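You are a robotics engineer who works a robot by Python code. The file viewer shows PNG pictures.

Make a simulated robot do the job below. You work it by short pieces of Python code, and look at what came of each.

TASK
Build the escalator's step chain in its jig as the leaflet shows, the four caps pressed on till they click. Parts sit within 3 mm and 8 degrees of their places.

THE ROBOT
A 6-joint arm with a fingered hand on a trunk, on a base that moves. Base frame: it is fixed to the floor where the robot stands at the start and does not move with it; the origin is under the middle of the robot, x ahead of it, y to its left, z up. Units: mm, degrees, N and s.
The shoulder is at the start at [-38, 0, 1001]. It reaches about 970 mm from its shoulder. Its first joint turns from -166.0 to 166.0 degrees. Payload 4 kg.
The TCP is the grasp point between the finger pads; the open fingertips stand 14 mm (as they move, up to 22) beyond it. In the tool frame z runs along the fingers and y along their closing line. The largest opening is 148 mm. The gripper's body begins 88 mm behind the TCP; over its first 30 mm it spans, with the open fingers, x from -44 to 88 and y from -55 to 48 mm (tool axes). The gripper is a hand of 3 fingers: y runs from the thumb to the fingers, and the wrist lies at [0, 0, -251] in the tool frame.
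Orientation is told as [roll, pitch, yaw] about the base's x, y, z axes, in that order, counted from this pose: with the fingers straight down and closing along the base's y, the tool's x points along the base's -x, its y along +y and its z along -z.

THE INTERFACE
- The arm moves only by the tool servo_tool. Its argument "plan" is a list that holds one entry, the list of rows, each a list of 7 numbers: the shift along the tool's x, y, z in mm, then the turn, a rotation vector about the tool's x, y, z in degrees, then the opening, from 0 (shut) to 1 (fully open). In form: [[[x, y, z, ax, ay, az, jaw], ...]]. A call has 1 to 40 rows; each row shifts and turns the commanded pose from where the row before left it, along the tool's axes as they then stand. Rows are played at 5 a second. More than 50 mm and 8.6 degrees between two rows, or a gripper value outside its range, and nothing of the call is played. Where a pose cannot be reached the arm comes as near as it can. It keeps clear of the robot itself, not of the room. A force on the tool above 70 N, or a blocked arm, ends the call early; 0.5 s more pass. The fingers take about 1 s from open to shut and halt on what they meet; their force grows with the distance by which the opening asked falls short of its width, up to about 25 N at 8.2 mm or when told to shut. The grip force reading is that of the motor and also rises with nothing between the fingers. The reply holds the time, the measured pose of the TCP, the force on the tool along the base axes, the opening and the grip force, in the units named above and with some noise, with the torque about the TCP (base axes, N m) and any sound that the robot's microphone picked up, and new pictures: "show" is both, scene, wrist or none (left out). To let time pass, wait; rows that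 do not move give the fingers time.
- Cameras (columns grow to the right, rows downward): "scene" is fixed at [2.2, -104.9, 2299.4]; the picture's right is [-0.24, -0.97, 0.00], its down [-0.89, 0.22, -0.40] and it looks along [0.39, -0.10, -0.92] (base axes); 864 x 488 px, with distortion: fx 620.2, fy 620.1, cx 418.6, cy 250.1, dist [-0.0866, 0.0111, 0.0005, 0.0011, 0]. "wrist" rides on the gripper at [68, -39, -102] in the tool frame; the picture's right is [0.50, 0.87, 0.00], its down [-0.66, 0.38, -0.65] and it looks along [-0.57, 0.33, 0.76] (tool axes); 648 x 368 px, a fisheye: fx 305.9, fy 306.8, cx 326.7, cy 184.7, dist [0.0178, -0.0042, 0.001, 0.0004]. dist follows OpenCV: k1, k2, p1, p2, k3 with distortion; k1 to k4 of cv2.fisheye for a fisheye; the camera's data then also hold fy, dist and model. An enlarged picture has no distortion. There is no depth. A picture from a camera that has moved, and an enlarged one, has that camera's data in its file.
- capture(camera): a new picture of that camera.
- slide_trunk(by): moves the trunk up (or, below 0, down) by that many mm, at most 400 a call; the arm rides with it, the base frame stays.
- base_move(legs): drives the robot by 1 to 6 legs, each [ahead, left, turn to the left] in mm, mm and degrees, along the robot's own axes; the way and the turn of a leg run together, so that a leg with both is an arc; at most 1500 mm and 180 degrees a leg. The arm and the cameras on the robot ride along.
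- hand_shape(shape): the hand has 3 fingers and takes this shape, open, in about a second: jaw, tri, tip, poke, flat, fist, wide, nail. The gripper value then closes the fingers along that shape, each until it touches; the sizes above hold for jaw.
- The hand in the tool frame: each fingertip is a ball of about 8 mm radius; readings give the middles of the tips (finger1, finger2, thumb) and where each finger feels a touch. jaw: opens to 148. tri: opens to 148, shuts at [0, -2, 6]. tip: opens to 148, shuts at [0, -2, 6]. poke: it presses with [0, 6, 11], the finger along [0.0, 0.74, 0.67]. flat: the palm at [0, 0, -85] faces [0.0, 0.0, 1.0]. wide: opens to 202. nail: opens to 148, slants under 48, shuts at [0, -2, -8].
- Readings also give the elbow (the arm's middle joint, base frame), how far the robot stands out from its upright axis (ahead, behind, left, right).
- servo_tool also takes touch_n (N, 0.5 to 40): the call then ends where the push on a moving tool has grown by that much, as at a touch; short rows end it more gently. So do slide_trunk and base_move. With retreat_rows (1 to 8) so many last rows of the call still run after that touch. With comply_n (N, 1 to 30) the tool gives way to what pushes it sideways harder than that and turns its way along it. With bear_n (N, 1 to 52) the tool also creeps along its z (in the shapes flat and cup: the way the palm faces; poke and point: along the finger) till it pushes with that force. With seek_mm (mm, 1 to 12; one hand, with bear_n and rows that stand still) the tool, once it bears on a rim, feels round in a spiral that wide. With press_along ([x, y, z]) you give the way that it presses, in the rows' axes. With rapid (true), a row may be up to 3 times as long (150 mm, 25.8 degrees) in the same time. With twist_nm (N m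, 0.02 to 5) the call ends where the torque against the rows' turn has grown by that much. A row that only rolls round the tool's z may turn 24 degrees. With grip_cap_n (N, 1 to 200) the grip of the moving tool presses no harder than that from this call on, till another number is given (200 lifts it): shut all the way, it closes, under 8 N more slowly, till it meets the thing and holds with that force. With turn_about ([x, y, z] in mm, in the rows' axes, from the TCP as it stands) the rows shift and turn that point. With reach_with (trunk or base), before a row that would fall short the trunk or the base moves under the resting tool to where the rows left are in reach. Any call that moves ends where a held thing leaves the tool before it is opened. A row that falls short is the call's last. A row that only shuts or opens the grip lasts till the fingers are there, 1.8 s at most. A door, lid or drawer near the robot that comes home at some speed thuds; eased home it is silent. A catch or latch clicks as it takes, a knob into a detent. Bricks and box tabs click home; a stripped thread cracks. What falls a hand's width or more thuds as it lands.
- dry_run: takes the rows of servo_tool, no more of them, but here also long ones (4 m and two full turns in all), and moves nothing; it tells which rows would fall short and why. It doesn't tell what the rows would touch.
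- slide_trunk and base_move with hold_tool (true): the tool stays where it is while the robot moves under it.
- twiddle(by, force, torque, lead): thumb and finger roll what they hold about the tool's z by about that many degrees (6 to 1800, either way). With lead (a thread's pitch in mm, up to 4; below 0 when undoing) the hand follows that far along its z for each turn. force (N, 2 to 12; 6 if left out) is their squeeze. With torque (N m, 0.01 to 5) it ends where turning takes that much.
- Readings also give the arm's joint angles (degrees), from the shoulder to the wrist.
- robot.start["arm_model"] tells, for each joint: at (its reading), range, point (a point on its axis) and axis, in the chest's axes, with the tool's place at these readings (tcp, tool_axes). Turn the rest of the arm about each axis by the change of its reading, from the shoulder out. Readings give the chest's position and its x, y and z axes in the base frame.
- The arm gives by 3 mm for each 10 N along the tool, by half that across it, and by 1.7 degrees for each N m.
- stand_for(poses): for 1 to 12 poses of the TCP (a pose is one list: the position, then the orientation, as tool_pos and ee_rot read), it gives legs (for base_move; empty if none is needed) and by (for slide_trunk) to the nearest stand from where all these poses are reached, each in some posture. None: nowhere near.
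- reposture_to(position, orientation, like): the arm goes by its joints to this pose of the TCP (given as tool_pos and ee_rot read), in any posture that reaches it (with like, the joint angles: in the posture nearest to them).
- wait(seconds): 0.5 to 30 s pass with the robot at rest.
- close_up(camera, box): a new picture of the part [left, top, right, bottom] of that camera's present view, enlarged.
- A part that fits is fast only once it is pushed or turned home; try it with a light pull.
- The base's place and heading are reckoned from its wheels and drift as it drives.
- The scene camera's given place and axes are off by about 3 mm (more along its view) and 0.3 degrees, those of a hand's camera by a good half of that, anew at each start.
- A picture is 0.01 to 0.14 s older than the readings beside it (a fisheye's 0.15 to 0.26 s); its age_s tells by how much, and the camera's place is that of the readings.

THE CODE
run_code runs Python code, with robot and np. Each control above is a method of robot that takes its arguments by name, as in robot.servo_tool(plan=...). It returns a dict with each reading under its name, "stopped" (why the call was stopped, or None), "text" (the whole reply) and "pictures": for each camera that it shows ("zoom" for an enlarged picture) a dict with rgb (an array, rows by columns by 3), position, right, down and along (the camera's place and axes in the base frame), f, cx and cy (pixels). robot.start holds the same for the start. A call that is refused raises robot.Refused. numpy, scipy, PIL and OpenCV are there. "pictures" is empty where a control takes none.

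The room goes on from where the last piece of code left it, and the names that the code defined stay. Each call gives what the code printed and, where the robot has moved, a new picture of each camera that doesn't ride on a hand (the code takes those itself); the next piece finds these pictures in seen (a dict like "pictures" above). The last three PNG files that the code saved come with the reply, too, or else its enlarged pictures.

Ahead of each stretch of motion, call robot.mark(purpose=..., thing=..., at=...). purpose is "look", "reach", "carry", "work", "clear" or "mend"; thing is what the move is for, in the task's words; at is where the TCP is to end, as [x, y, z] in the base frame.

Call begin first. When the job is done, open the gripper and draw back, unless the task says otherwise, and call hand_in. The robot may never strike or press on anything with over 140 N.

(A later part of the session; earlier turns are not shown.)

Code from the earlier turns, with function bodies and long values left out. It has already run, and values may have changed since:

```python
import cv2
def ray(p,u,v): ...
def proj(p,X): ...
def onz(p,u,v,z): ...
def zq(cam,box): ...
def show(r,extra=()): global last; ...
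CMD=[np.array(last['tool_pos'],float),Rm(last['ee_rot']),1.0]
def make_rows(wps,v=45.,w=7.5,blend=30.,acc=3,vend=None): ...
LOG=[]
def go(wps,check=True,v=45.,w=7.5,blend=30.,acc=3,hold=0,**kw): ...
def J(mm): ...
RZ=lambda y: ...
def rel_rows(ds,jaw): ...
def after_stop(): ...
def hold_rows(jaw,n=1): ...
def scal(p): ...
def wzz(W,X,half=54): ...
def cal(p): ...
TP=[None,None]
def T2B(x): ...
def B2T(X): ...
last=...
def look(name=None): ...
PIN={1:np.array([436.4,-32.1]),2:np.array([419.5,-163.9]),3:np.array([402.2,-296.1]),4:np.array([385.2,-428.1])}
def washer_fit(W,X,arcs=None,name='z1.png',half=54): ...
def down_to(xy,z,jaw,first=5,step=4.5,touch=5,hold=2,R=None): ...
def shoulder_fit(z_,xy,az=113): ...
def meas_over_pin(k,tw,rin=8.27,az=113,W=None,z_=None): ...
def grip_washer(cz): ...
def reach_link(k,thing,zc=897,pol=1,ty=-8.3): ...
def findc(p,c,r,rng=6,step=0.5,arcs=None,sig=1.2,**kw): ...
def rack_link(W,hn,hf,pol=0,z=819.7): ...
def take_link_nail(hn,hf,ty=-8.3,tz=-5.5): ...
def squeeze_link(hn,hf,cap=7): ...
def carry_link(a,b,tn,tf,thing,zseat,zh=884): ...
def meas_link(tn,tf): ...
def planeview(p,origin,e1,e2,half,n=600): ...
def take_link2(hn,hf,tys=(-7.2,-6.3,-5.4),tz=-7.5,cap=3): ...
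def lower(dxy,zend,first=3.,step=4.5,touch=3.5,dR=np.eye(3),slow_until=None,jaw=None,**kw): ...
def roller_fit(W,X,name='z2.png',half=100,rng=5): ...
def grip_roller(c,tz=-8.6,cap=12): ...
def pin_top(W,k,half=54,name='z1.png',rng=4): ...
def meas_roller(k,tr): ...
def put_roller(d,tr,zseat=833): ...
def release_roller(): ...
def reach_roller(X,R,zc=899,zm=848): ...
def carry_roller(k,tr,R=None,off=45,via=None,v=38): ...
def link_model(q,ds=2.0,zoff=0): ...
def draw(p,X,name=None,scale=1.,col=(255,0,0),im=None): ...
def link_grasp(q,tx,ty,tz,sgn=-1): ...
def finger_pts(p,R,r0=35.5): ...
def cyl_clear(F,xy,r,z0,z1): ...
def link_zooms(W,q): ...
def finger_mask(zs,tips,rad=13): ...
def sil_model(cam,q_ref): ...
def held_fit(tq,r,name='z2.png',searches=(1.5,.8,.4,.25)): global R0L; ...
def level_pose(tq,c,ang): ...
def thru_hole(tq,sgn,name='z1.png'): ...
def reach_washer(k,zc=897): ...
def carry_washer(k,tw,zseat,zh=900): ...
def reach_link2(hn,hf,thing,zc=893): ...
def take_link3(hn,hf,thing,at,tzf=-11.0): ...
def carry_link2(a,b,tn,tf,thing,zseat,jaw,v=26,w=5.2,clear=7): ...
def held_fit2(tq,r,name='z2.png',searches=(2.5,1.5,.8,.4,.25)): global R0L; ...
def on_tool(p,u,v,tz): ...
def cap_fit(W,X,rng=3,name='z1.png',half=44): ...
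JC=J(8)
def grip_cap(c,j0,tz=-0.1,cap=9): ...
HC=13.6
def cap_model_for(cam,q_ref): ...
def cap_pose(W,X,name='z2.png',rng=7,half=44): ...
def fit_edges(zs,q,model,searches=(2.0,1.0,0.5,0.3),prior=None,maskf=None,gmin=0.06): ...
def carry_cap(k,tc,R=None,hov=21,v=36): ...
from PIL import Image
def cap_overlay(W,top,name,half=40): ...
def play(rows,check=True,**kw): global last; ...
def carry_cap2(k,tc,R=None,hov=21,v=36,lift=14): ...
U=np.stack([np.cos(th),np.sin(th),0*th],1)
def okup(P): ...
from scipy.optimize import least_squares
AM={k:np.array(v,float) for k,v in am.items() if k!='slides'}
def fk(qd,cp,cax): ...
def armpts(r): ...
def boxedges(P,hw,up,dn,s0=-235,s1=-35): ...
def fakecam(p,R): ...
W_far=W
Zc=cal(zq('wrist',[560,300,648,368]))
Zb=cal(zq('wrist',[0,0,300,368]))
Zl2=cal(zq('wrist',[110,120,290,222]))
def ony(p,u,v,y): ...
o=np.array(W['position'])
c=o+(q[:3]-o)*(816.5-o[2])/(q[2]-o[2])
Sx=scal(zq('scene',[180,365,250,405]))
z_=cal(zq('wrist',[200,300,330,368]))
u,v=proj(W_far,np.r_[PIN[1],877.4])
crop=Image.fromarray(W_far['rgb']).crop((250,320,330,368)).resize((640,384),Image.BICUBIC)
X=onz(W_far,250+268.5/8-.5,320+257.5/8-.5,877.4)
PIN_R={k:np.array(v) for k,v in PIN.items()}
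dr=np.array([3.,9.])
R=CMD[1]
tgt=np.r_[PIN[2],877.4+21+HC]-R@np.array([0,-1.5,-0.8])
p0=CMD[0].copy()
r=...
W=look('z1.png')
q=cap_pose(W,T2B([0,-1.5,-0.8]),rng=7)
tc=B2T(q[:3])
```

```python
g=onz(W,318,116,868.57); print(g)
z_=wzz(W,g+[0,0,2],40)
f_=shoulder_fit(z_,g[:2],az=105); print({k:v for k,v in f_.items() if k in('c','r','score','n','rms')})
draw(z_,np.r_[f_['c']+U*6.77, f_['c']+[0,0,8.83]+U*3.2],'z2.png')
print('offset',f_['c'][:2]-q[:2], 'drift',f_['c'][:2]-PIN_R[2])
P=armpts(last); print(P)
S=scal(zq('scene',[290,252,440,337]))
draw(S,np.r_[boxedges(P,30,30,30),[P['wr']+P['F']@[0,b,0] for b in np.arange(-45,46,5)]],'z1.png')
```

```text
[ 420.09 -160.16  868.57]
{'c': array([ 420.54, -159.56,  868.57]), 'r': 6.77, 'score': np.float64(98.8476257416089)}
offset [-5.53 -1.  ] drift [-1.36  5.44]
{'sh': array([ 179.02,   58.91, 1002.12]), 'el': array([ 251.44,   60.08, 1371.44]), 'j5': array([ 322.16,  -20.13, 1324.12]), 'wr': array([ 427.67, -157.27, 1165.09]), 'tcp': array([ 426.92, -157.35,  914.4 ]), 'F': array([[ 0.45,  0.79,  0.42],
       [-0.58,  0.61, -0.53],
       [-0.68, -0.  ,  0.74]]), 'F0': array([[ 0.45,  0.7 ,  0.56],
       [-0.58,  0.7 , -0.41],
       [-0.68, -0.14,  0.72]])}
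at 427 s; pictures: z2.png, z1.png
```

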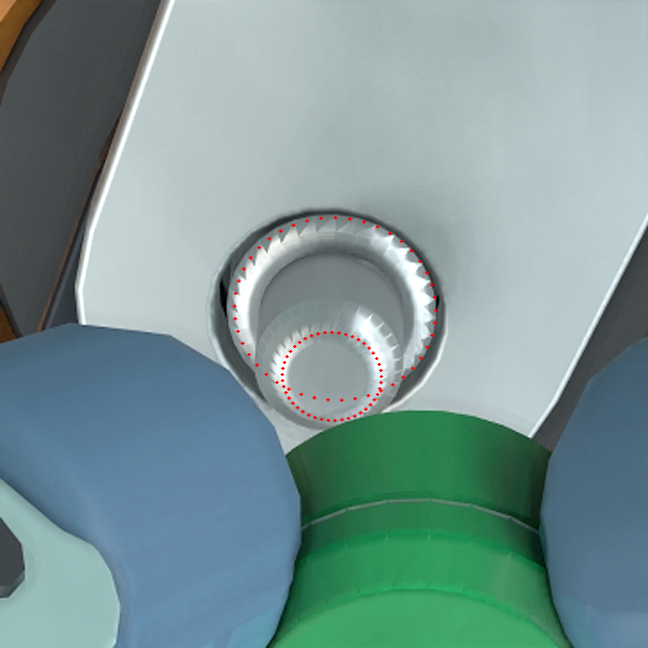

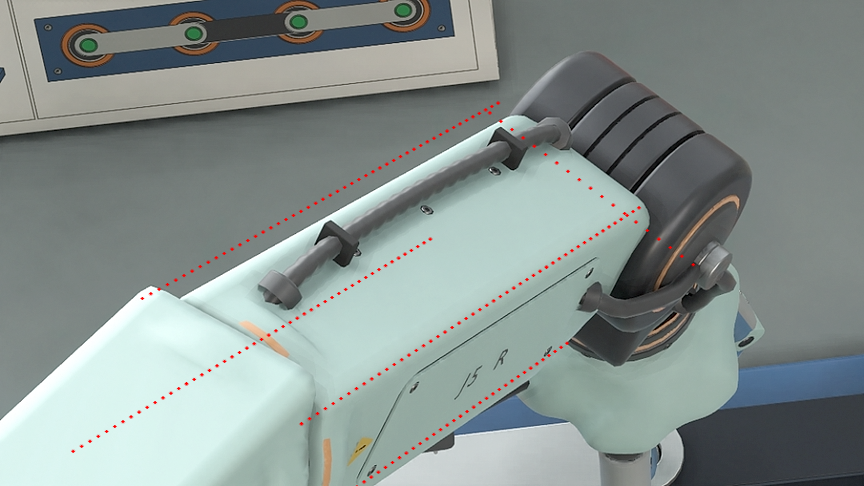

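```python
pin2_now=f_['c'][:2].copy()
off=np.array([-5.5,-1.35])
zhome=TP[0][2]-(q[2]-883.5)
robot.mark(purpose="work", thing="third green cap on pin 2, press till it clicks", at=[float(TP[0][0]+off[0]),float(TP[0][1]+off[1]),float(zhome)])
tgt=CMD[0]+[off[0],off[1],896.-q[2]]
r=go([(tgt+[0,0,6],CMD[1],JC),(tgt,CMD[1],JC)],v=8,blend=3,acc=2)
W=look(); e=tgt[:2]-TP[0][:2]; print('rest',e)
e=np.clip(e,-1.5,1.5)
r=lower(e,zhome-4,first=2,step=2.5,slow_until=0,jaw=JC,touch=6)
W=look('z1.png')
q=cap_pose(W,T2B(tc),rng=5)
```

```text
t 427.8 stop=None pos [422.2, -157.1, 894.3] rot [-0.2, 0.0, -104.8] err [ 1.41  2.42 -1.11] [0.05 0.19 0.2 ] F [0.0, -0.3, -0.4] gap 20.9 grip 9.2 
tool [ 421.59 -159.01  894.99] [  -0.15   -0.08 -104.86] cmd off [ 0.8   0.51 -0.42] [-0.04  0.16  0.14]
rest [-0.8  -0.51]
t 429.8 stop=stopped in row 6: the force on the tool changed by as much as was asked; the commanded pose now lies on the row's line, as far along as the tool got pos [421.0, -158.2, 882.6] rot [-0.1, -0.1, -104.8] err [0.21 1.32 3.69] [-0.07  0.12  0.2 ] F [1.4, 0.6, 3.8] gap 20.9 grip 8.9 HEARD snap
[[13.5, 7.8, 5.5], [-13.7, 8.3, 5.0], [0.8, -16.2, 4.9]] [[10.0, 5.3, 5.3], [-10.8, 5.2, 5.5], [0.0, -10.2, 4.9]]
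tool [ 421.2  -159.26  882.91] [  -0.17   -0.02 -104.77] cmd off [0.41 0.26 0.31] [0.02 0.18 0.23]
n 89 med 0.036
cap top [ 421.34 -159.25  884.24] [ 0.05  0.13 -1.34] tilt [0.15 0.37]
at 430 s; pictures: scene, z1.png, z2.png
```

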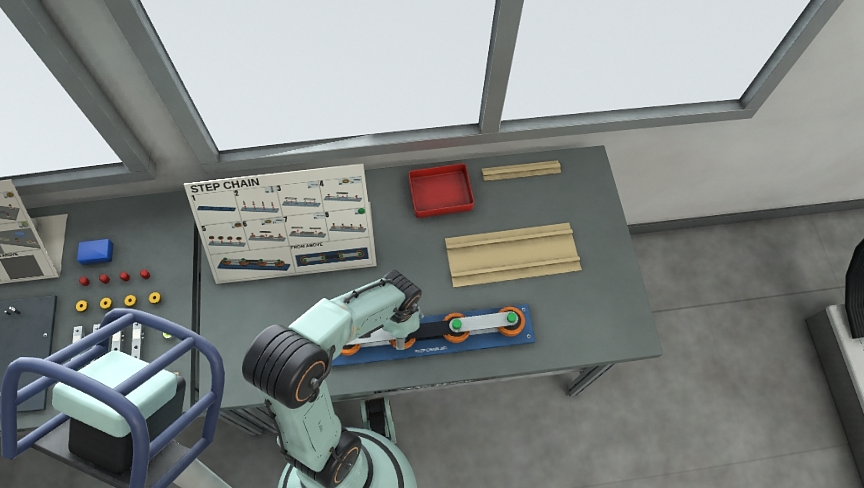

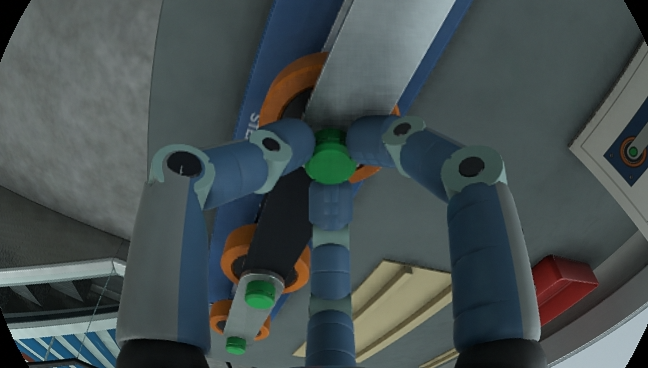

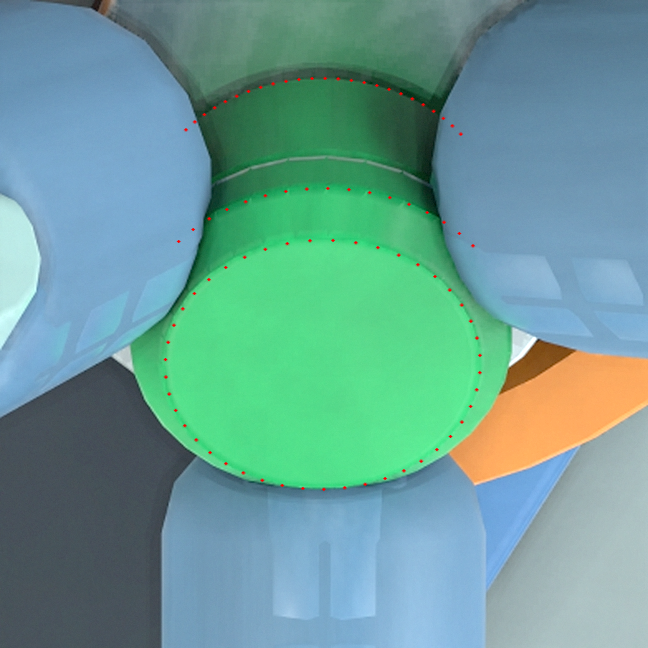

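```python
robot.mark(purpose="work", thing="third green cap, light pull to check", at=[float(x) for x in CMD[0]+[0,0,2]])
r=play(rel_rows([[0,0,0.9]]*6,JC),check=False,touch_n=6)
if r['stopped']: after_stop()
print(r['fingertips'],r.get('touch'),r.get('mean force'))
W=look('z1.png')
q2=cap_pose(W,q[:3],rng=4)
```

```text
t 431.6 stop=stopped in row 6: the force on the tool changed by as much as was asked; the commanded pose now lies on the row's line, as far along as the tool got pos [421.5, -158.3, 884.6] rot [-0.1, -0.1, -104.8] err [ 0.3   0.96 -3.71] [-0.07  0.12  0.2 ] F [1.0, -0.6, -1.9] gap 20.3 grip 8.7 
[[13.5, 7.8, 5.5], [-14.3, 7.5, 5.5], [0.8, -16.2, 4.9]] [[8.5, 4.7, 5.4], [-10.0, 5.1, 5.9], [0.4, -10.4, 5.4]] None
tool [ 420.41 -158.6   883.26] [  -0.23   -0.18 -104.77] cmd off [-0.79  0.66 -1.34] [-0.11  0.27  0.23]
n 89 med 0.026
cap top [ 420.1  -158.67  883.52] [-0.15 -0.28 -0.26] tilt [-0.13  0.75]
at 432 s; pictures: scene, z1.png, z2.png
```

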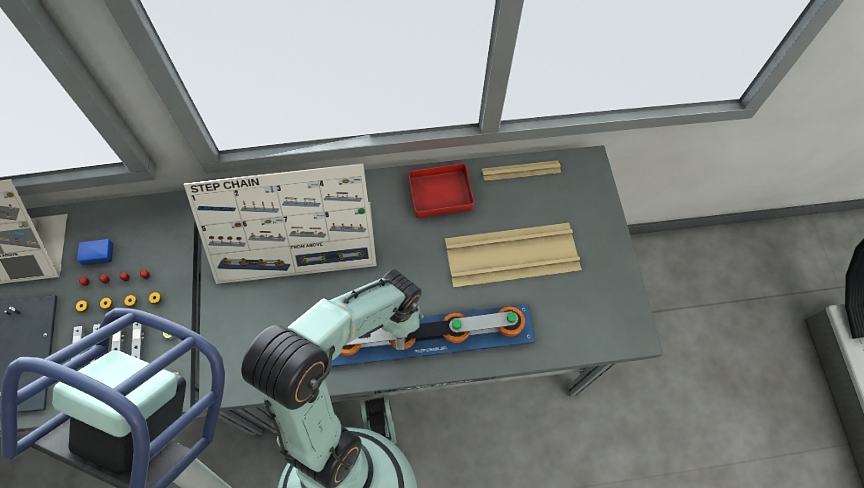

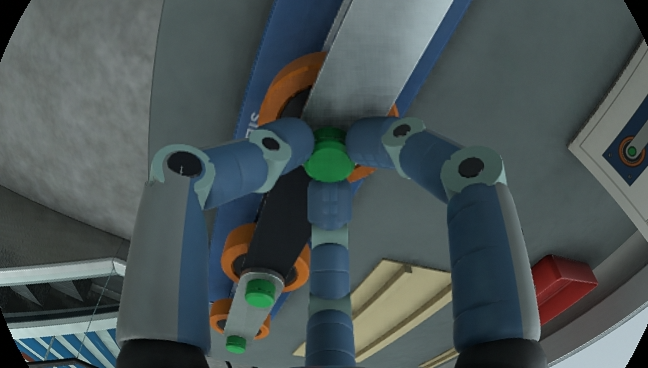

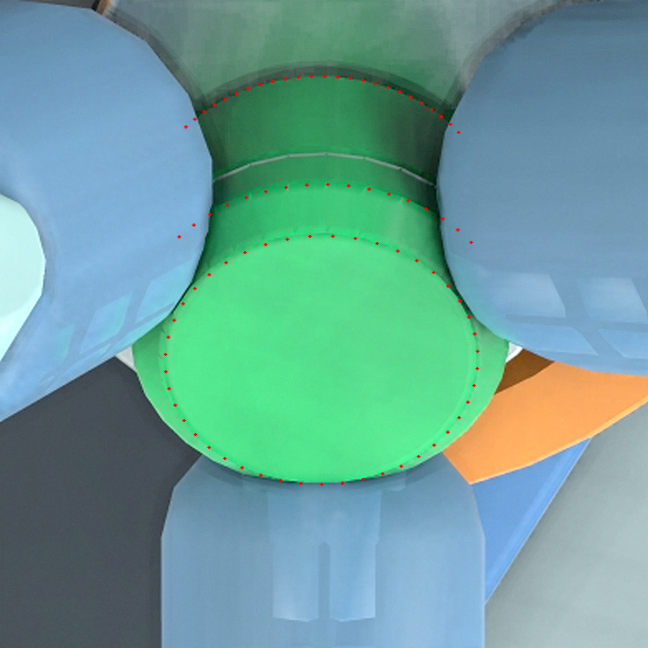

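```python
W_p2=W
robot.mark(purpose="clear", thing="third green cap", at=[510.,20.,945.])
p0=CMD[0].copy(); R=CMD[1]
rows=hold_rows(J(44),1)
CMD[2]=J(44)
rows+=make_rows([(p0+[0,0,32],R,J(48)),(np.array([510,20,945.]),RZ(-97),J(48))],v=32,w=7,blend=18,acc=3)
r=play(rows)
r_low=r
robot.mark(purpose="reach", thing="fourth green cap behind the leaflet", at=[510.,20.,1112.])
r=robot.slide_trunk(by=167); show(r); print(r['text'])
```

```text
t 435.1 stop=None pos [510.4, 20.9, 944.5] rot [-0.4, 0.0, -96.7] err [ 0.4   0.9  -0.51] [0.05 0.4  0.3 ] F [-0.4, 0.4, -0.3] gap 49.1 grip 0.0 
t 437.8 stopped None pos [507.6, 20.8, 1112.7] rot [-0.2, 0.3, -96.7] F [0.9, 0.1, 0.3] gap 49.1 grip 0.1
time: 437.8
tool_pos: [507.6, 20.8, 1112.7]
ee_rot: [-0.2, 0.3, -96.7]
force: [0.9, 0.1, 0.3]
wrist_torque: [0.01, -0.03, -0.05]
finger_gap: 49.1
grasp_force: 0.1
shape: jaw
fingertips: [[27.5, 15.5, 5.9], [-26.8, 16.0, 6.5], [-0.1, -30.0, 4.5]]
joint angles: [7.5, -8.6, 0.0, 132.8, 0.9, 52.2, -1.4]
elbow: [219.0, 61.4, 1543.9]
trunk travel left (down, up): [-317.0, 0.0]
robot x, y, heading: [217.3, 57.1, 0.0]
stands out: [342.0, 260.0, 358.0, 260.0]
chest position: [180.0, 59.1, 1170.7]
chest axes: [[0.9978, -0.0029, -0.0661], [0.003, 1.0, 0.0], [0.0661, -0.0002, 0.9978]]
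at 438 s; pictures: scene
```

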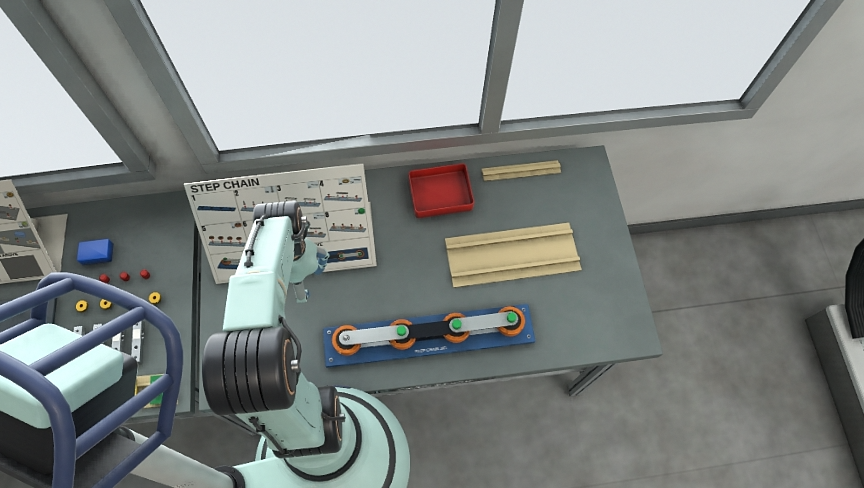

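```python
W=look('z1.png'); r_up=last
Zb2=cal(zq('wrist',[0,0,300,368])); im=np.clip((Zb2['rgb']/255.)**0.7*255,0,255).astype(np.uint8); Image.fromarray(im).save('z2.png')
Sq=scal(zq('scene',[240,370,450,488])); Image.fromarray(Sq['rgb']).save('z3.png')
```

```text
tool [ 507.9    20.63 1111.02] [ -0.24   0.19 -96.65] cmd off [ -2.1    0.62 166.01] [0.21 0.21 0.35]
at 438 s; pictures: z1.png, z2.png, z3.png
```

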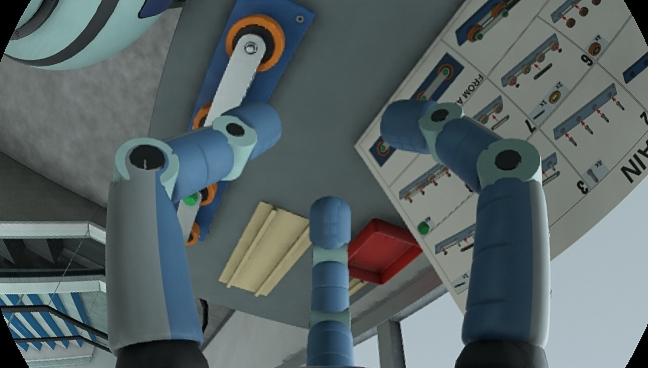

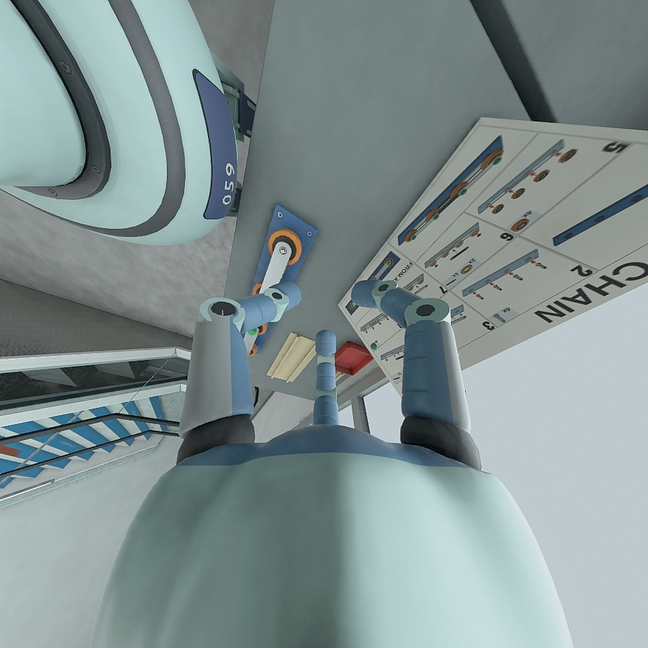

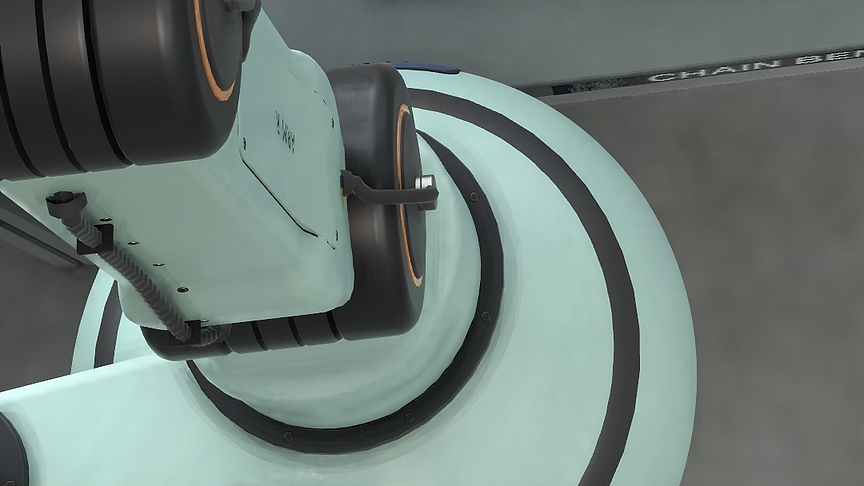

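```python
chestU=(np.array(r_up['chest position']),np.array(r_up['chest axes']).T)
chestL=(np.array([149.9, 59.4, 1008.1]),np.array([[0.9805, -0.0029, -0.1963], [0.003, 1.0, -0.0001], [0.1963, -0.0005, 0.9805]]).T)
obs=[]
def addobs(p,uvs,ch,shift=(0,0,0)):
    for u,v in uvs:
        o,d=ray(p,u,v); o=o+np.array(shift); obs.append((ch[1].T@(o-ch[0]),ch[1].T@d))
addobs(Sq,[(697,370),(692,300),(670,235),(625,165),(575,115),(520,87),(460,70),(72,370),(80,320),(100,267),(684,480)],chestU,(0,5.7,0))
addobs(Zb2,[(187,0),(205,40),(222,85),(234,130),(238,170),(210,230),(180,244),(150,246),(110,238),(60,217),(10,194)],chestU)
addobs(Zl2,[(366,380),(371,430),(362,490),(340,550),(305,600)],chestL)
def resb(x):
    c=x[:3]; s=x[3:6]; out=[]
    for o,d in obs:
        o_=(o-c)/s; d_=d/s; d_=d_/np.linalg.norm(d_); out.append((np.linalg.norm(np.cross(o_,d_))-1)*s.mean())
    return np.array(out)
s=least_squares(resb,[-30,0,-250,170,170,150]); print(s.x,np.round(s.fun,1)); BODY=s.x
def bodypts(ch,x=None):
    x=BODY if x is None else x
    a,b=np.meshgrid(np.radians(np.arange(-60,61,2)),np.radians(np.arange(-85,60,1)))
    Pp=np.stack([np.cos(b)*np.cos(a),np.cos(b)*np.sin(a),np.sin(b)],-1).reshape(-1,3)*x[3:6]+x[:3]
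    return Pp@ch[1].T+ch[0]
Pb=bodypts(chestU)
for z in (760,780,802,830,860,885,900,930,960):
    m=np.abs(Pb[:,2]-z)<2
    if m.any(): print(z,round(Pb[m,0].max()-217.3,1))
E=[onz(Zb2,*uv,801.8) for uv in((274,0),(256,100),(238,200),(225,280))]; print(E)
```

```text
[  -0.93   -2.01 -291.72  171.88  170.13  128.64] [-1.1  0.7  0.7  0.3  1.4 -0.5 -1.8  0.2  0.9  0.1  0.1 -1.4 -1.5 -1.1 -0.4  0.3 -3.5 -0.7  1.7  1.6 -2.1  0.2  4.2  1.9 -0.5 -0.1  0.4]
760 18.2
780 57.7
802 85.1
830 104.0
860 113.3
885 113.7
900 110.9
930 97.9
960 73.7
[array([343.45, 236.96, 801.8 ]), array([331.82, 152.13, 801.8 ]), array([312.41,  10.63, 801.8 ]), array([ 287.86, -193.82,  801.8 ])]
at 438 s; pictures: none, as the robot has not moved
```

```python
rS=[r_ for _,r_ in LOG if r_['time']==426.7][0]; P=armpts(rS)
sh_=np.array([0,-5.7,0])+(np.array([426.29,-158.17,913.27])-P['tcp'])
im=np.clip((S['rgb']/255.)**1.3*255,0,255).astype(np.uint8)
ths=np.radians(np.arange(0,360,6))
ring=lambda r_,b:np.array([P['wr']+sh_+P['F']@[r_*np.cos(t),b,r_*np.sin(t)] for t in ths])
sc_=2.0
im=cv2.resize(im,None,fx=sc_,fy=sc_,interpolation=cv2.INTER_CUBIC)
im=draw(S,boxedges(P,28,30,30)+sh_,None,sc_,(255,0,0),im)
im=draw(S,np.r_[ring(33,-42),ring(22,-42),ring(33,42)],None,sc_,(0,0,255),im)
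Image.fromarray(im[60:972,560:1600]).save('z1.png')
Image.fromarray(cv2.resize(np.clip((S['rgb']/255.)**1.3*255,0,255).astype(np.uint8),None,fx=2,fy=2,interpolation=cv2.INTER_CUBIC)[60:972,560:1600]).save('z2.png')
print([(r_['time'],round(r_['chest position'][0]-r_['robot x, y, heading'][0],1),r_['chest position'][2],round(r_['tool_pos'][0]-r_['robot x, y, heading'][0])) for _,r_ in LOG[-22:]])
```

```text
[(379.4, -67.8, 1006.3, 344), (380.7, -67.8, 1006.3, 345), (384.2, -67.8, 1006.3, 243), (385.3, -67.7, 1006.3, 249), (387.3, -67.9, 1006.3, 248), (389.1, -67.1, 1006.6, 247), (392.2, -66.1, 1006.4, 240), (394.4, -67.3, 1006.6, 241), (397.9, -67.1, 1005.4, 507), (400.2, -67.1, 1005.4, 502), (404.8, -67.1, 1005.4, 262), (406.1, -67.1, 1005.4, 258), (407.9, -67.1, 1005.4, 257), (409.0, -67.1, 1005.4, 257), (412.1, -67.2, 1005.4, 185), (419.4, -67.8, 1008.0, 194), (422.2, -67.8, 1008.0, 195), (426.7, -67.8, 1008.0, 210), (427.8, -67.7, 1008.0, 205), (429.8, -67.8, 1008.0, 204), (431.6, -67.7, 1008.1, 204), (435.1, -67.8, 1008.0, 293)]
at 438 s; pictures: z1.png, z2.png
```

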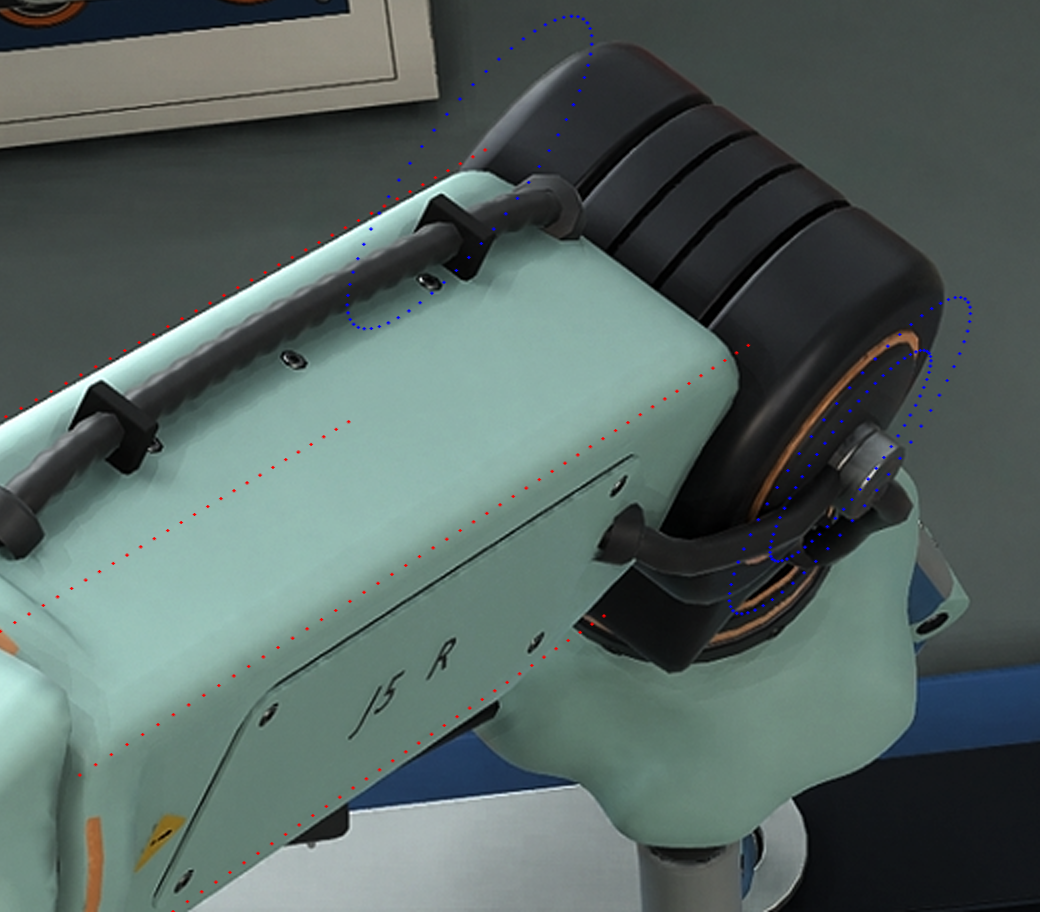

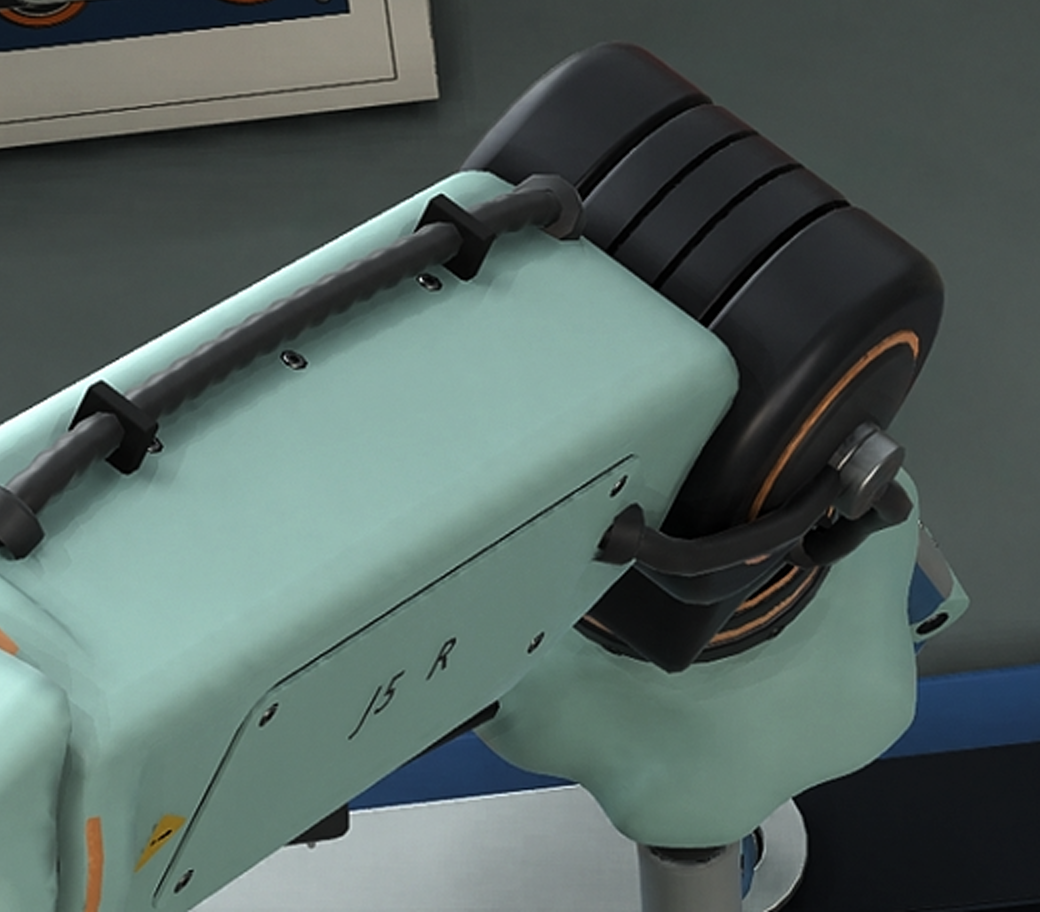

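```python
W_up=W
Za=cal(zq('wrist',[560,150,648,280])); Image.fromarray(Za['rgb']).save('z1.png')
Zr=cal(zq('wrist',[420,270,520,368])); Image.fromarray(Zr['rgb']).save('z2.png')
Ze=cal(zq('wrist',[120,0,240,100])); Image.fromarray(np.clip((Ze['rgb']/255.)**0.7*255,0,255).astype(np.uint8)).save('z3.png')
print(Za['f'],Zr['f'],Ze['f'],Zc['f'],W['position'])
```

```text
777.3 1243.9 1027.2 392.6 [ 476.24   91.   1213.01]
at 438 s; pictures: z1.png, z2.png, z3.png
```

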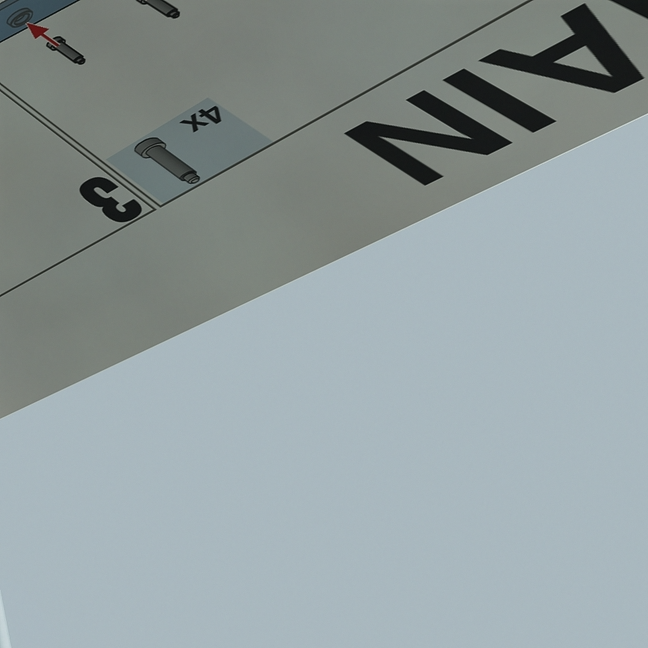

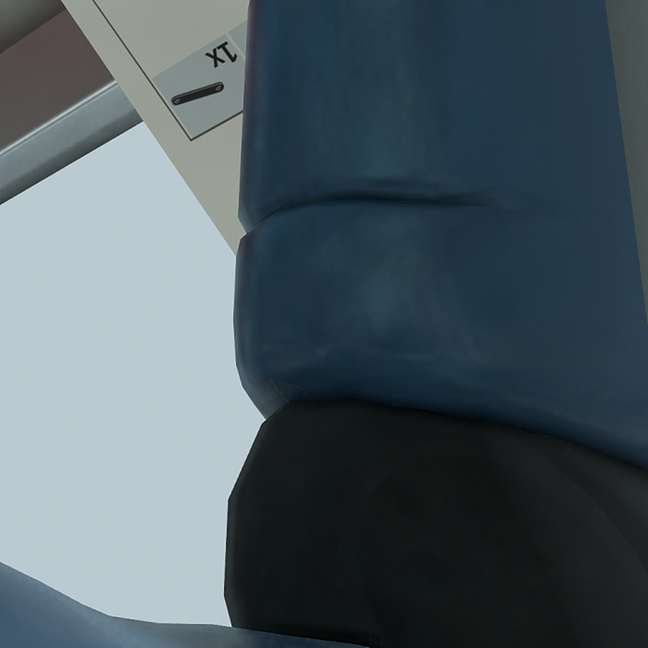

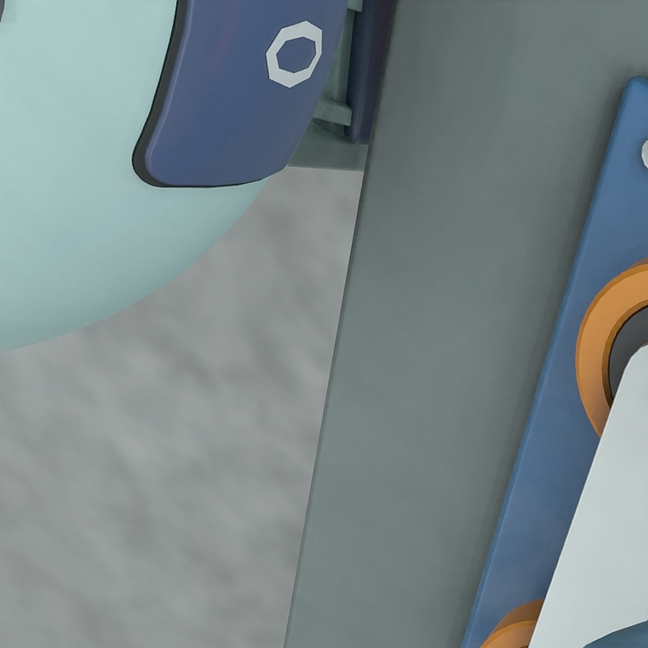

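```python
def plane(p,a,b):
    o,d1=ray(p,*a); _,d2=ray(p,*b); n=np.cross(d1,d2); n/=np.linalg.norm(n); return n,n@o
n1,c1=plane(Za,(0,418),(648,114)); n2,c2=plane(Zc,(350,348),(647,381))
def at_y(y): return np.linalg.solve(np.array([n1,n2,[0,1,0]]),[c1,c2,y])
print('leaflet top',at_y(60),at_y(150),at_y(213),at_y(255))
o,d=ray(Zc,647,381); print('corner',o+d*(c1-n1@o)/(n1@d))
e0,e1=onz(Ze,397,0,801.8),onz(Ze,285,648,801.8); print('bench edge',e0,e1,(e0[0]-e1[0])/(e0[1]-e1[1]))
tE=(e0-e1)/np.linalg.norm(e0-e1); nE=np.array([tE[1],-tE[0],0])
Pb=bodypts(chestU); uu=(Pb-e0)@nE; dz=Pb[:,2]-801.8
print('body gap 3D',np.hypot(uu[uu<0],dz[uu<0]).min(),'horizontal',-uu[np.abs(dz)<1.5].max())
Dd=np.array([922.6,201.2,815.6]); print('D from edge',(Dd-e0)@nE,'top edge',(at_y(213)-e0)@nE,'shoulder',(armpts(r_up)['sh']-e0)@nE)
def clear(Dh,g,zt=1064.5,zw=1066.,zs=1168.7,h=32):
    D=np.hypot(Dh,zs-zw); L2=np.linalg.norm(AM['point'][5]-AM['point'][3]); L1=np.linalg.norm(AM['point'][3]-AM['point'][1])
    fa=AM['axis'][4]/np.linalg.norm(AM['axis'][4]); off=np.arccos(fa@(AM['point'][5]-AM['point'][3])/L2)
    e=np.arccos((L2**2+D**2-L1**2)/(2*L2*D))+np.arctan2(zs-zw,Dh)-off
    return g*np.sin(e)+(zw-zt)*np.cos(e)-h,np.degrees(e)
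for Dh in (700,690,680,670,660): print(Dh,clear(Dh,95),clear(Dh,95,zw=1069))
```

```text
leaflet top [ 797.93   60.   1066.14] [ 809.47  150.   1066.15] [ 817.56  213.   1066.15] [ 822.94  255.   1066.15]
corner [ 824.12  264.19 1066.15]
bench edge [318.86  27.79 801.8 ] [ 288.85 -217.28  801.8 ] 0.12247420420733347
body gap 3D 15.748480501109334 horizontal 20.536115146581114
D from edge 578.17668672344 top edge 472.47699426539975 shoulder -111.9186470501809
700 (np.float64(-6.2029659150658745), np.float64(14.849776615706087)) (np.float64(-3.421831562833326), np.float64(14.774806524743992))
690 (np.float64(-0.6398418041118283), np.float64(18.368173508509557)) (np.float64(2.0366905876009653), np.float64(18.258053365661244))
680 (np.float64(3.915246163124664), np.float64(21.305759558728106)) (np.float64(6.511649261713124), np.float64(21.174866844306766))
670 (np.float64(7.851103794457778), np.float64(23.894201971791276)) (np.float64(10.377834575804776), np.float64(23.748652363003124))
660 (np.float64(11.354220138216768), np.float64(26.244229501982883)) (np.float64(13.81680642234413), np.float64(26.087254369027395))
at 438 s; pictures: none, as the robot has not moved
```

```python
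print('leaflet bottom',[(onz(Zb2,*uv,806)-e0)@nE for uv in ((481,117),(339,305))])
L2=np.linalg.norm(AM['point'][5]-AM['point'][3]); L1=np.linalg.norm(AM['point'][3]-AM['point'][1])
fa_=AM['axis'][4]/np.linalg.norm(AM['axis'][4]); OFF=np.arccos(fa_@(AM['point'][5]-AM['point'][3])/L2)
def clr3(us,ts,th,az,g=100,zt=1065.5,ztcp=815.,zs=1168.7,tc_=50.6,uD=578.):
    th,az=np.radians([th,az]); h=np.array([np.sin(th)*np.cos(az),np.sin(th)*np.sin(az),np.cos(th)])
    w=np.array([uD,0,ztcp])+251*h; S_=np.array([us,ts,zs]); d=S_-w; Dh=np.hypot(*d[:2]); D=np.linalg.norm(d)
    if D>712: return -99,0
    e=np.arccos((L2**2+D**2-L1**2)/(2*L2*D))+np.arctan2(d[2],Dh)-OFF
    f=np.r_[d[:2]/Dh*np.cos(e),np.sin(e)]; b=np.cross(f,h); b/=np.linalg.norm(b); c=np.cross(f,b)
    pts=np.r_[[[uD-g,t,zt] for t in np.arange(tc_,-100,-2.)],[[uD-g-s*.5,tc_,zt-s*.866] for s in np.arange(0,120,2.)]]-w
    q_=np.abs(np.c_[pts@f-140,pts@b,pts@c])-(np.array([115,30,32])-8)
    dist=np.linalg.norm(np.maximum(q_,0),axis=1)+np.minimum(q_.max(1),0)-8
    return dist.min(),np.degrees(e)
for us in (-112,-102):
  for th in (0,4,8,12,14,16,18,20,24):
    zt_=815+max(0,(0.3*th-0))   # mean fingertip height rises with lean
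    best=max((clr3(us,ts,th,az,ztcp=zt_)[0],ts,az) for ts in range(-40,420,20) for az in range(0,360,10))
    print(us,th,np.round(best,1))
```

```text
leaflet bottom [np.float64(320.4088707137665), np.float64(325.171515547583)]
-112 0 [ -0.   0. 350.]
-112 4 [  1.6   0.  180. ]
-112 8 [ -1.  80. 110.]
-112 12 [ -0.5 100.  100. ]
-112 14 [  0.3 100.  100. ]
-112 16 [  3. 240. 100.]
-112 18 [ 11.6 260.  100. ]
-112 20 [ 20.2 280.  100. ]
-112 24 [ 34.6 300.  100. ]
-102 0 [  4.8   0.  350. ]
-102 4 [  4.7   0.  180. ]
-102 8 [  2.9  80.  100. ]
-102 12 [  3.4 100.  100. ]
-102 14 [  4.2 100.   90. ]
-102 16 [  7.9 280.  100. ]
-102 18 [ 16.5 300.  100. ]
-102 20 [ 22.2 300.  100. ]
-102 24 [ 36.5 320.  100. ]
at 438 s; pictures: none, as the robot has not moved
```

```python
robot.mark(purpose="reach", thing="fourth green cap behind the leaflet", at=[690.,0.,1112.])
r=go([(np.array([690,0,1112.]),RZ(-97),J(48))],v=30,acc=3,hold=3)
W=look('z1.png'); W_g=W; r_g=r
print(r['chest position'],r['chest axes'])
Zg=cal(zq('wrist',[0,0,300,368])); im=np.clip((Zg['rgb']/255.)**0.7*255,0,255).astype(np.uint8); Image.fromarray(im).save('z2.png')
print(proj(W,e0+tE*20))
```

```text
t 440.3 stop=None pos [693.9, -0.8, 1115.0] rot [-0.2, 0.3, -96.7] err [ 3.9  -0.79  2.99] [0.32 0.16 0.3 ] F [0.7, 0.6, 0.1] gap 49.1 grip 0.0 
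tool [ 692.84   -1.12 1113.88] [ -0.19   0.24 -96.69] cmd off [ 2.83 -1.11  1.88] [0.26 0.16 0.31]
[182.1, 58.1, 1172.0] [[0.9977, -0.003, -0.0675], [0.003, 1.0, 0.0], [0.0675, -0.0002, 0.9977]]
[ 96.85 -72.24]
at 440 s; pictures: scene, z1.png, z2.png
```

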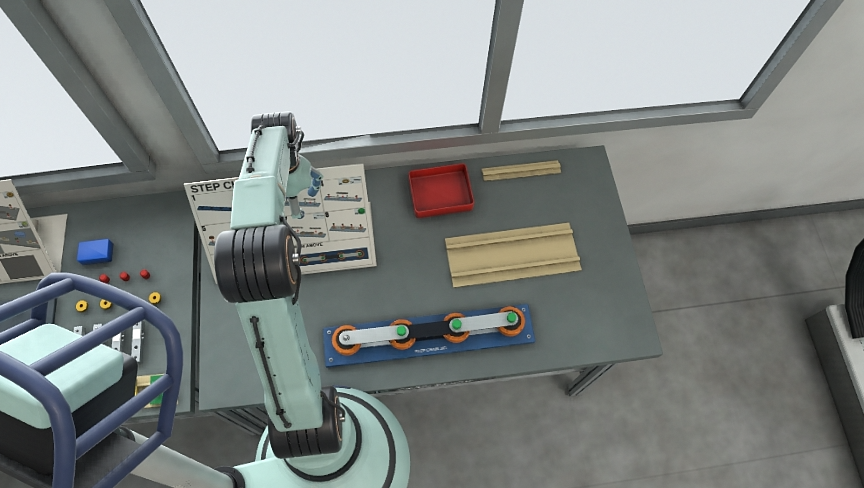

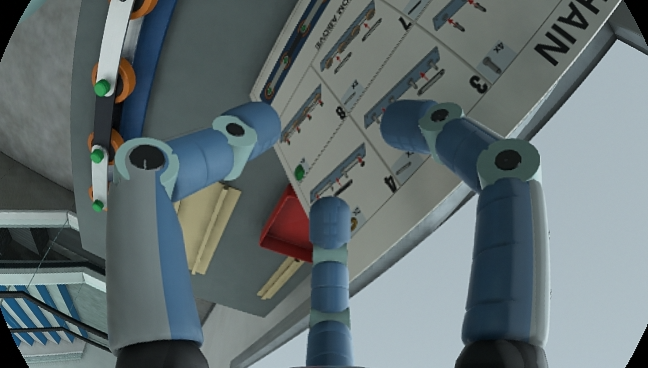

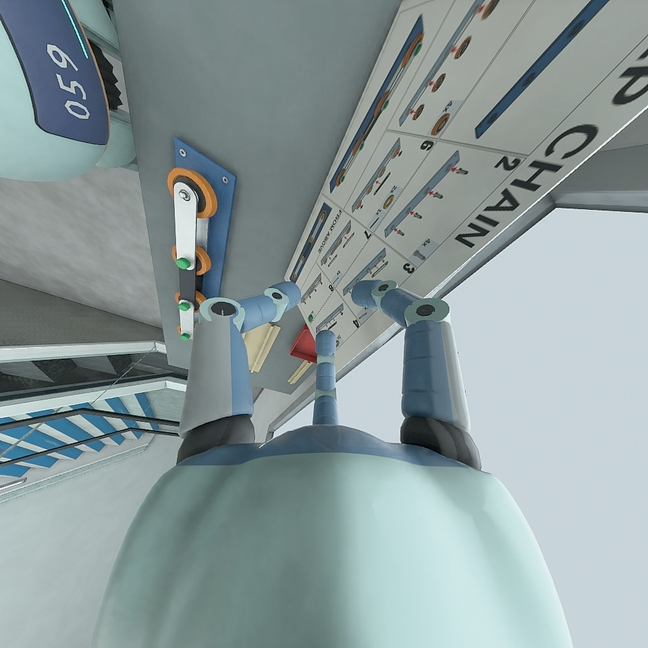

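```python
Image.fromarray(np.clip((Zg['rgb']/255.)**0.7*255,0,255).astype(np.uint8)).crop((40,0,200,200)).resize((800,1000),Image.BICUBIC).save('z1.png')
Zt=cal(zq('wrist',[540,20,630,130])); Image.fromarray(Zt['rgb']).save('z2.png')
Zt2=cal(zq('wrist',[350,170,480,280])); Image.fromarray(Zt2['rgb']).save('z3.png')
print(Zg['f'],Zt['f'],Zt2['f'])
```

```text
151.1 704.4 1328.2
at 440 s; pictures: z1.png, z2.png, z3.png
```

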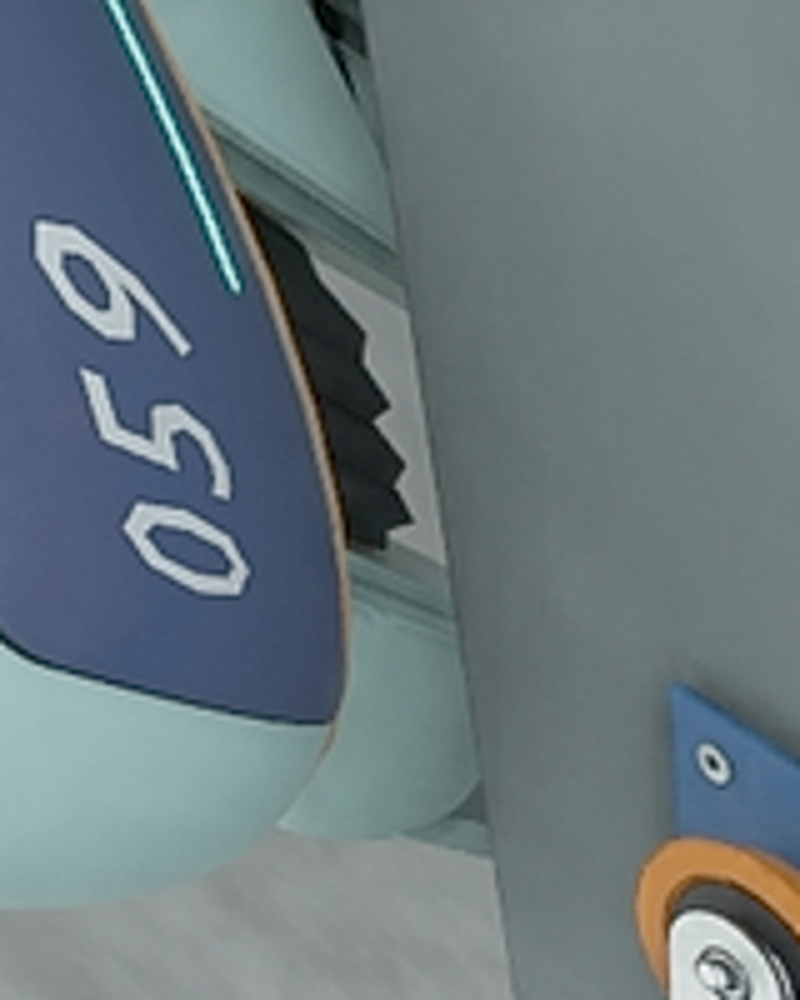

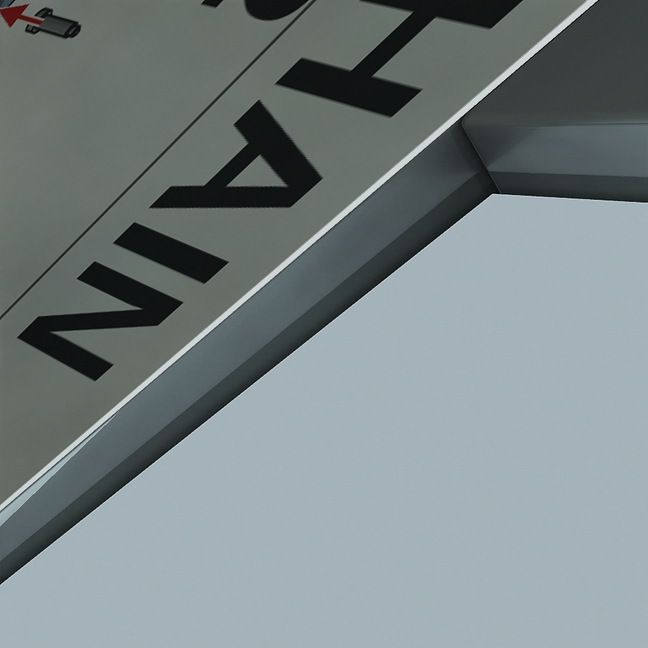

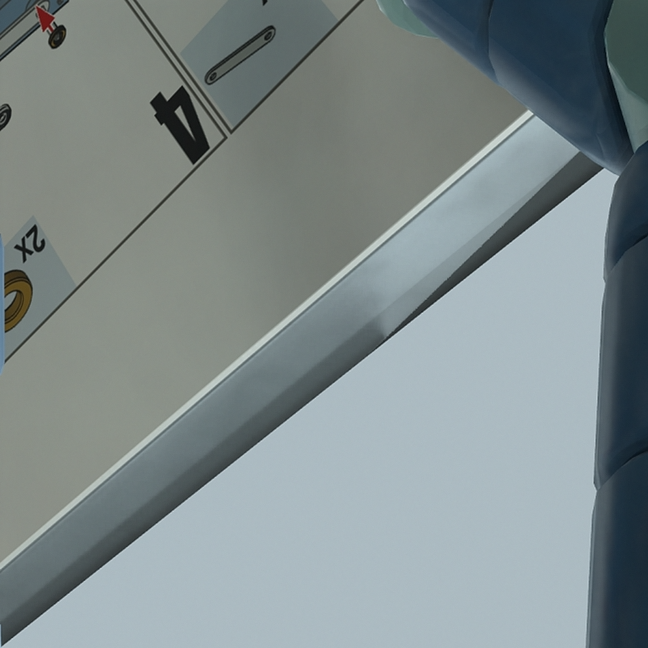

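```python
cv_=lambda u,v:(40+(u+.5)/5-.5,(v+.5)/5-.5)
ng,cg=plane(Zg,cv_(362,0),cv_(514,1000)); 
E2=[onz(Zg,*cv_(*uv),801.8) for uv in((362,0),(438,500),(514,1000))]; print('edge u',[round(float((x-e0)@nE),1) for x in E2],ng)
for uv in ((243,200),(300,360),(335,490),(350,590),(348,680),(335,740)):
    o,d=ray(Zg,*cv_(*uv)); 
    c=chestU[0]+chestU[1]@BODY[:3]; s_=(c-o)@d
    # depth of tangency
    Rb=chestU[1]; o_=(Rb.T@(o-c))/BODY[3:]; d_=(Rb.T@d)/BODY[3:]; s_=-(o_@d_)/(d_@d_); X=o+s_*d
    print(np.round(X),'dist to plane',round(abs(ng@X-cg),1),'horizontal',round(abs(ng@X-cg)/abs(ng@nE),1),'model res',round((np.linalg.norm(o_+s_*d_)-1)*150,1))
n3,c3=plane(Zt,(0,503),(588,0)); n4,c4=plane(Zt2,(0,563),(530,110))
for nm,(na,ca),(nb,cb) in (('Zt-Zc',(n3,c3),(n2,c2)),('Zt2-Zc',(n4,c4),(n2,c2)),('Zt-Za',(n3,c3),(n1,c1))):
    X=np.linalg.solve(np.array([na,nb,[0,1,0]]),[ca,cb,100]); print(nm,X,(X-e0)@nE)
```

```text
edge u [6.1, 5.9, 5.6] [-0.78  0.1   0.62]
[302.  89. 808.] dist to plane 27.6 horizontal 35.2 model res -0.3
[303.  65. 807.] dist to plane 23.2 horizontal 29.7 model res -1.0
[303.  41. 807.] dist to plane 21.5 horizontal 27.4 model res -1.0
[301.  18. 810.] dist to plane 22.5 horizontal 28.7 model res -0.8
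[296.  -5. 814.] dist to plane 27.0 horizontal 34.4 model res -0.7
[290. -23. 819.] dist to plane 32.7 horizontal 41.8 model res -0.5
Zt-Zc [ 807.89  100.   1066.49] 476.6173398672028
Zt2-Zc [ 808.65  100.   1066.55] 477.3768193725869
Zt-Za [ 812.12  100.   1062.06] 480.8203301289574
at 440 s; pictures: none, as the robot has not moved
```

```python
mv=226*tE+15*nE; print(mv)
robot.mark(purpose="reach", thing="fourth green cap behind the leaflet", at=[float(x) for x in CMD[0]+mv])
r=robot.base_move(legs=[[float(mv[0]),float(mv[1]),0]]); show(r,('robot x, y, heading','stands out','heard','chest position'))
```

```text
[ 42.36 222.5    0.  ]
t 443.9 stopped stopped in leg 1: the robot was blocked (the scanner: something stands in the base's way); the commanded pose is now the measured one pos [704.4, 53.5, 1114.3] rot [-0.1, 0.3, -96.7] F [0.0, -0.1, 0.3] gap 49.1 grip 0.1
robot x, y, heading [228.5, 110.1, 0.1]
stands out [527.0, 260.0, 358.0, 260.0]
heard None
chest position [192.7, 111.8, 1171.3]
at 444 s; pictures: scene
```

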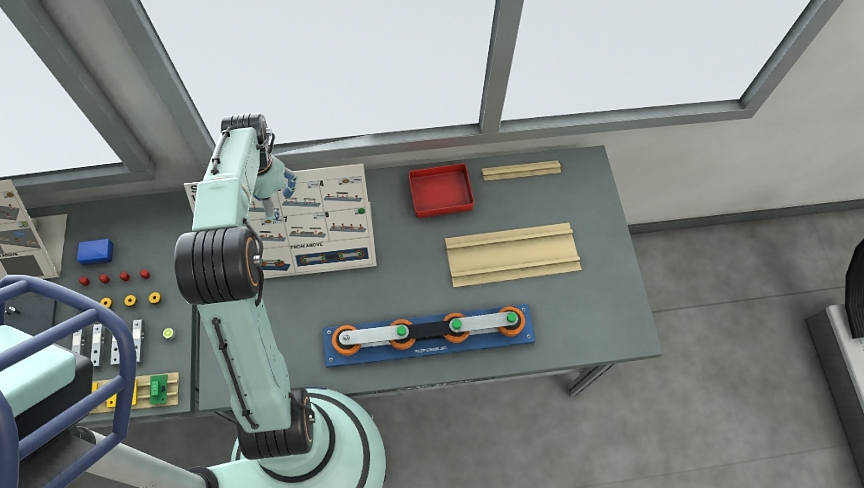

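```python
Sn=scal(zq('scene',[0,165,220,290])); Image.fromarray(Sn['rgb']).save('z1.png')
Sm=scal(zq('scene',[110,365,300,472])); Image.fromarray(np.clip((Sm['rgb']/255.)**0.7*255,0,255).astype(np.uint8)).save('z2.png')
Image.fromarray(robot.start['pictures']['scene']['rgb']).crop((0,280,400,488)).resize((1200,624),Image.BICUBIC).save('z3.png')
W=look()
```

```text
tool [ 703.88   52.68 1113.3 ] [ -0.21   0.3  -96.73] cmd off [11.04 53.8  -0.58] [0.33 0.17 0.27]
at 444 s; pictures: z1.png, z2.png, z3.png
```

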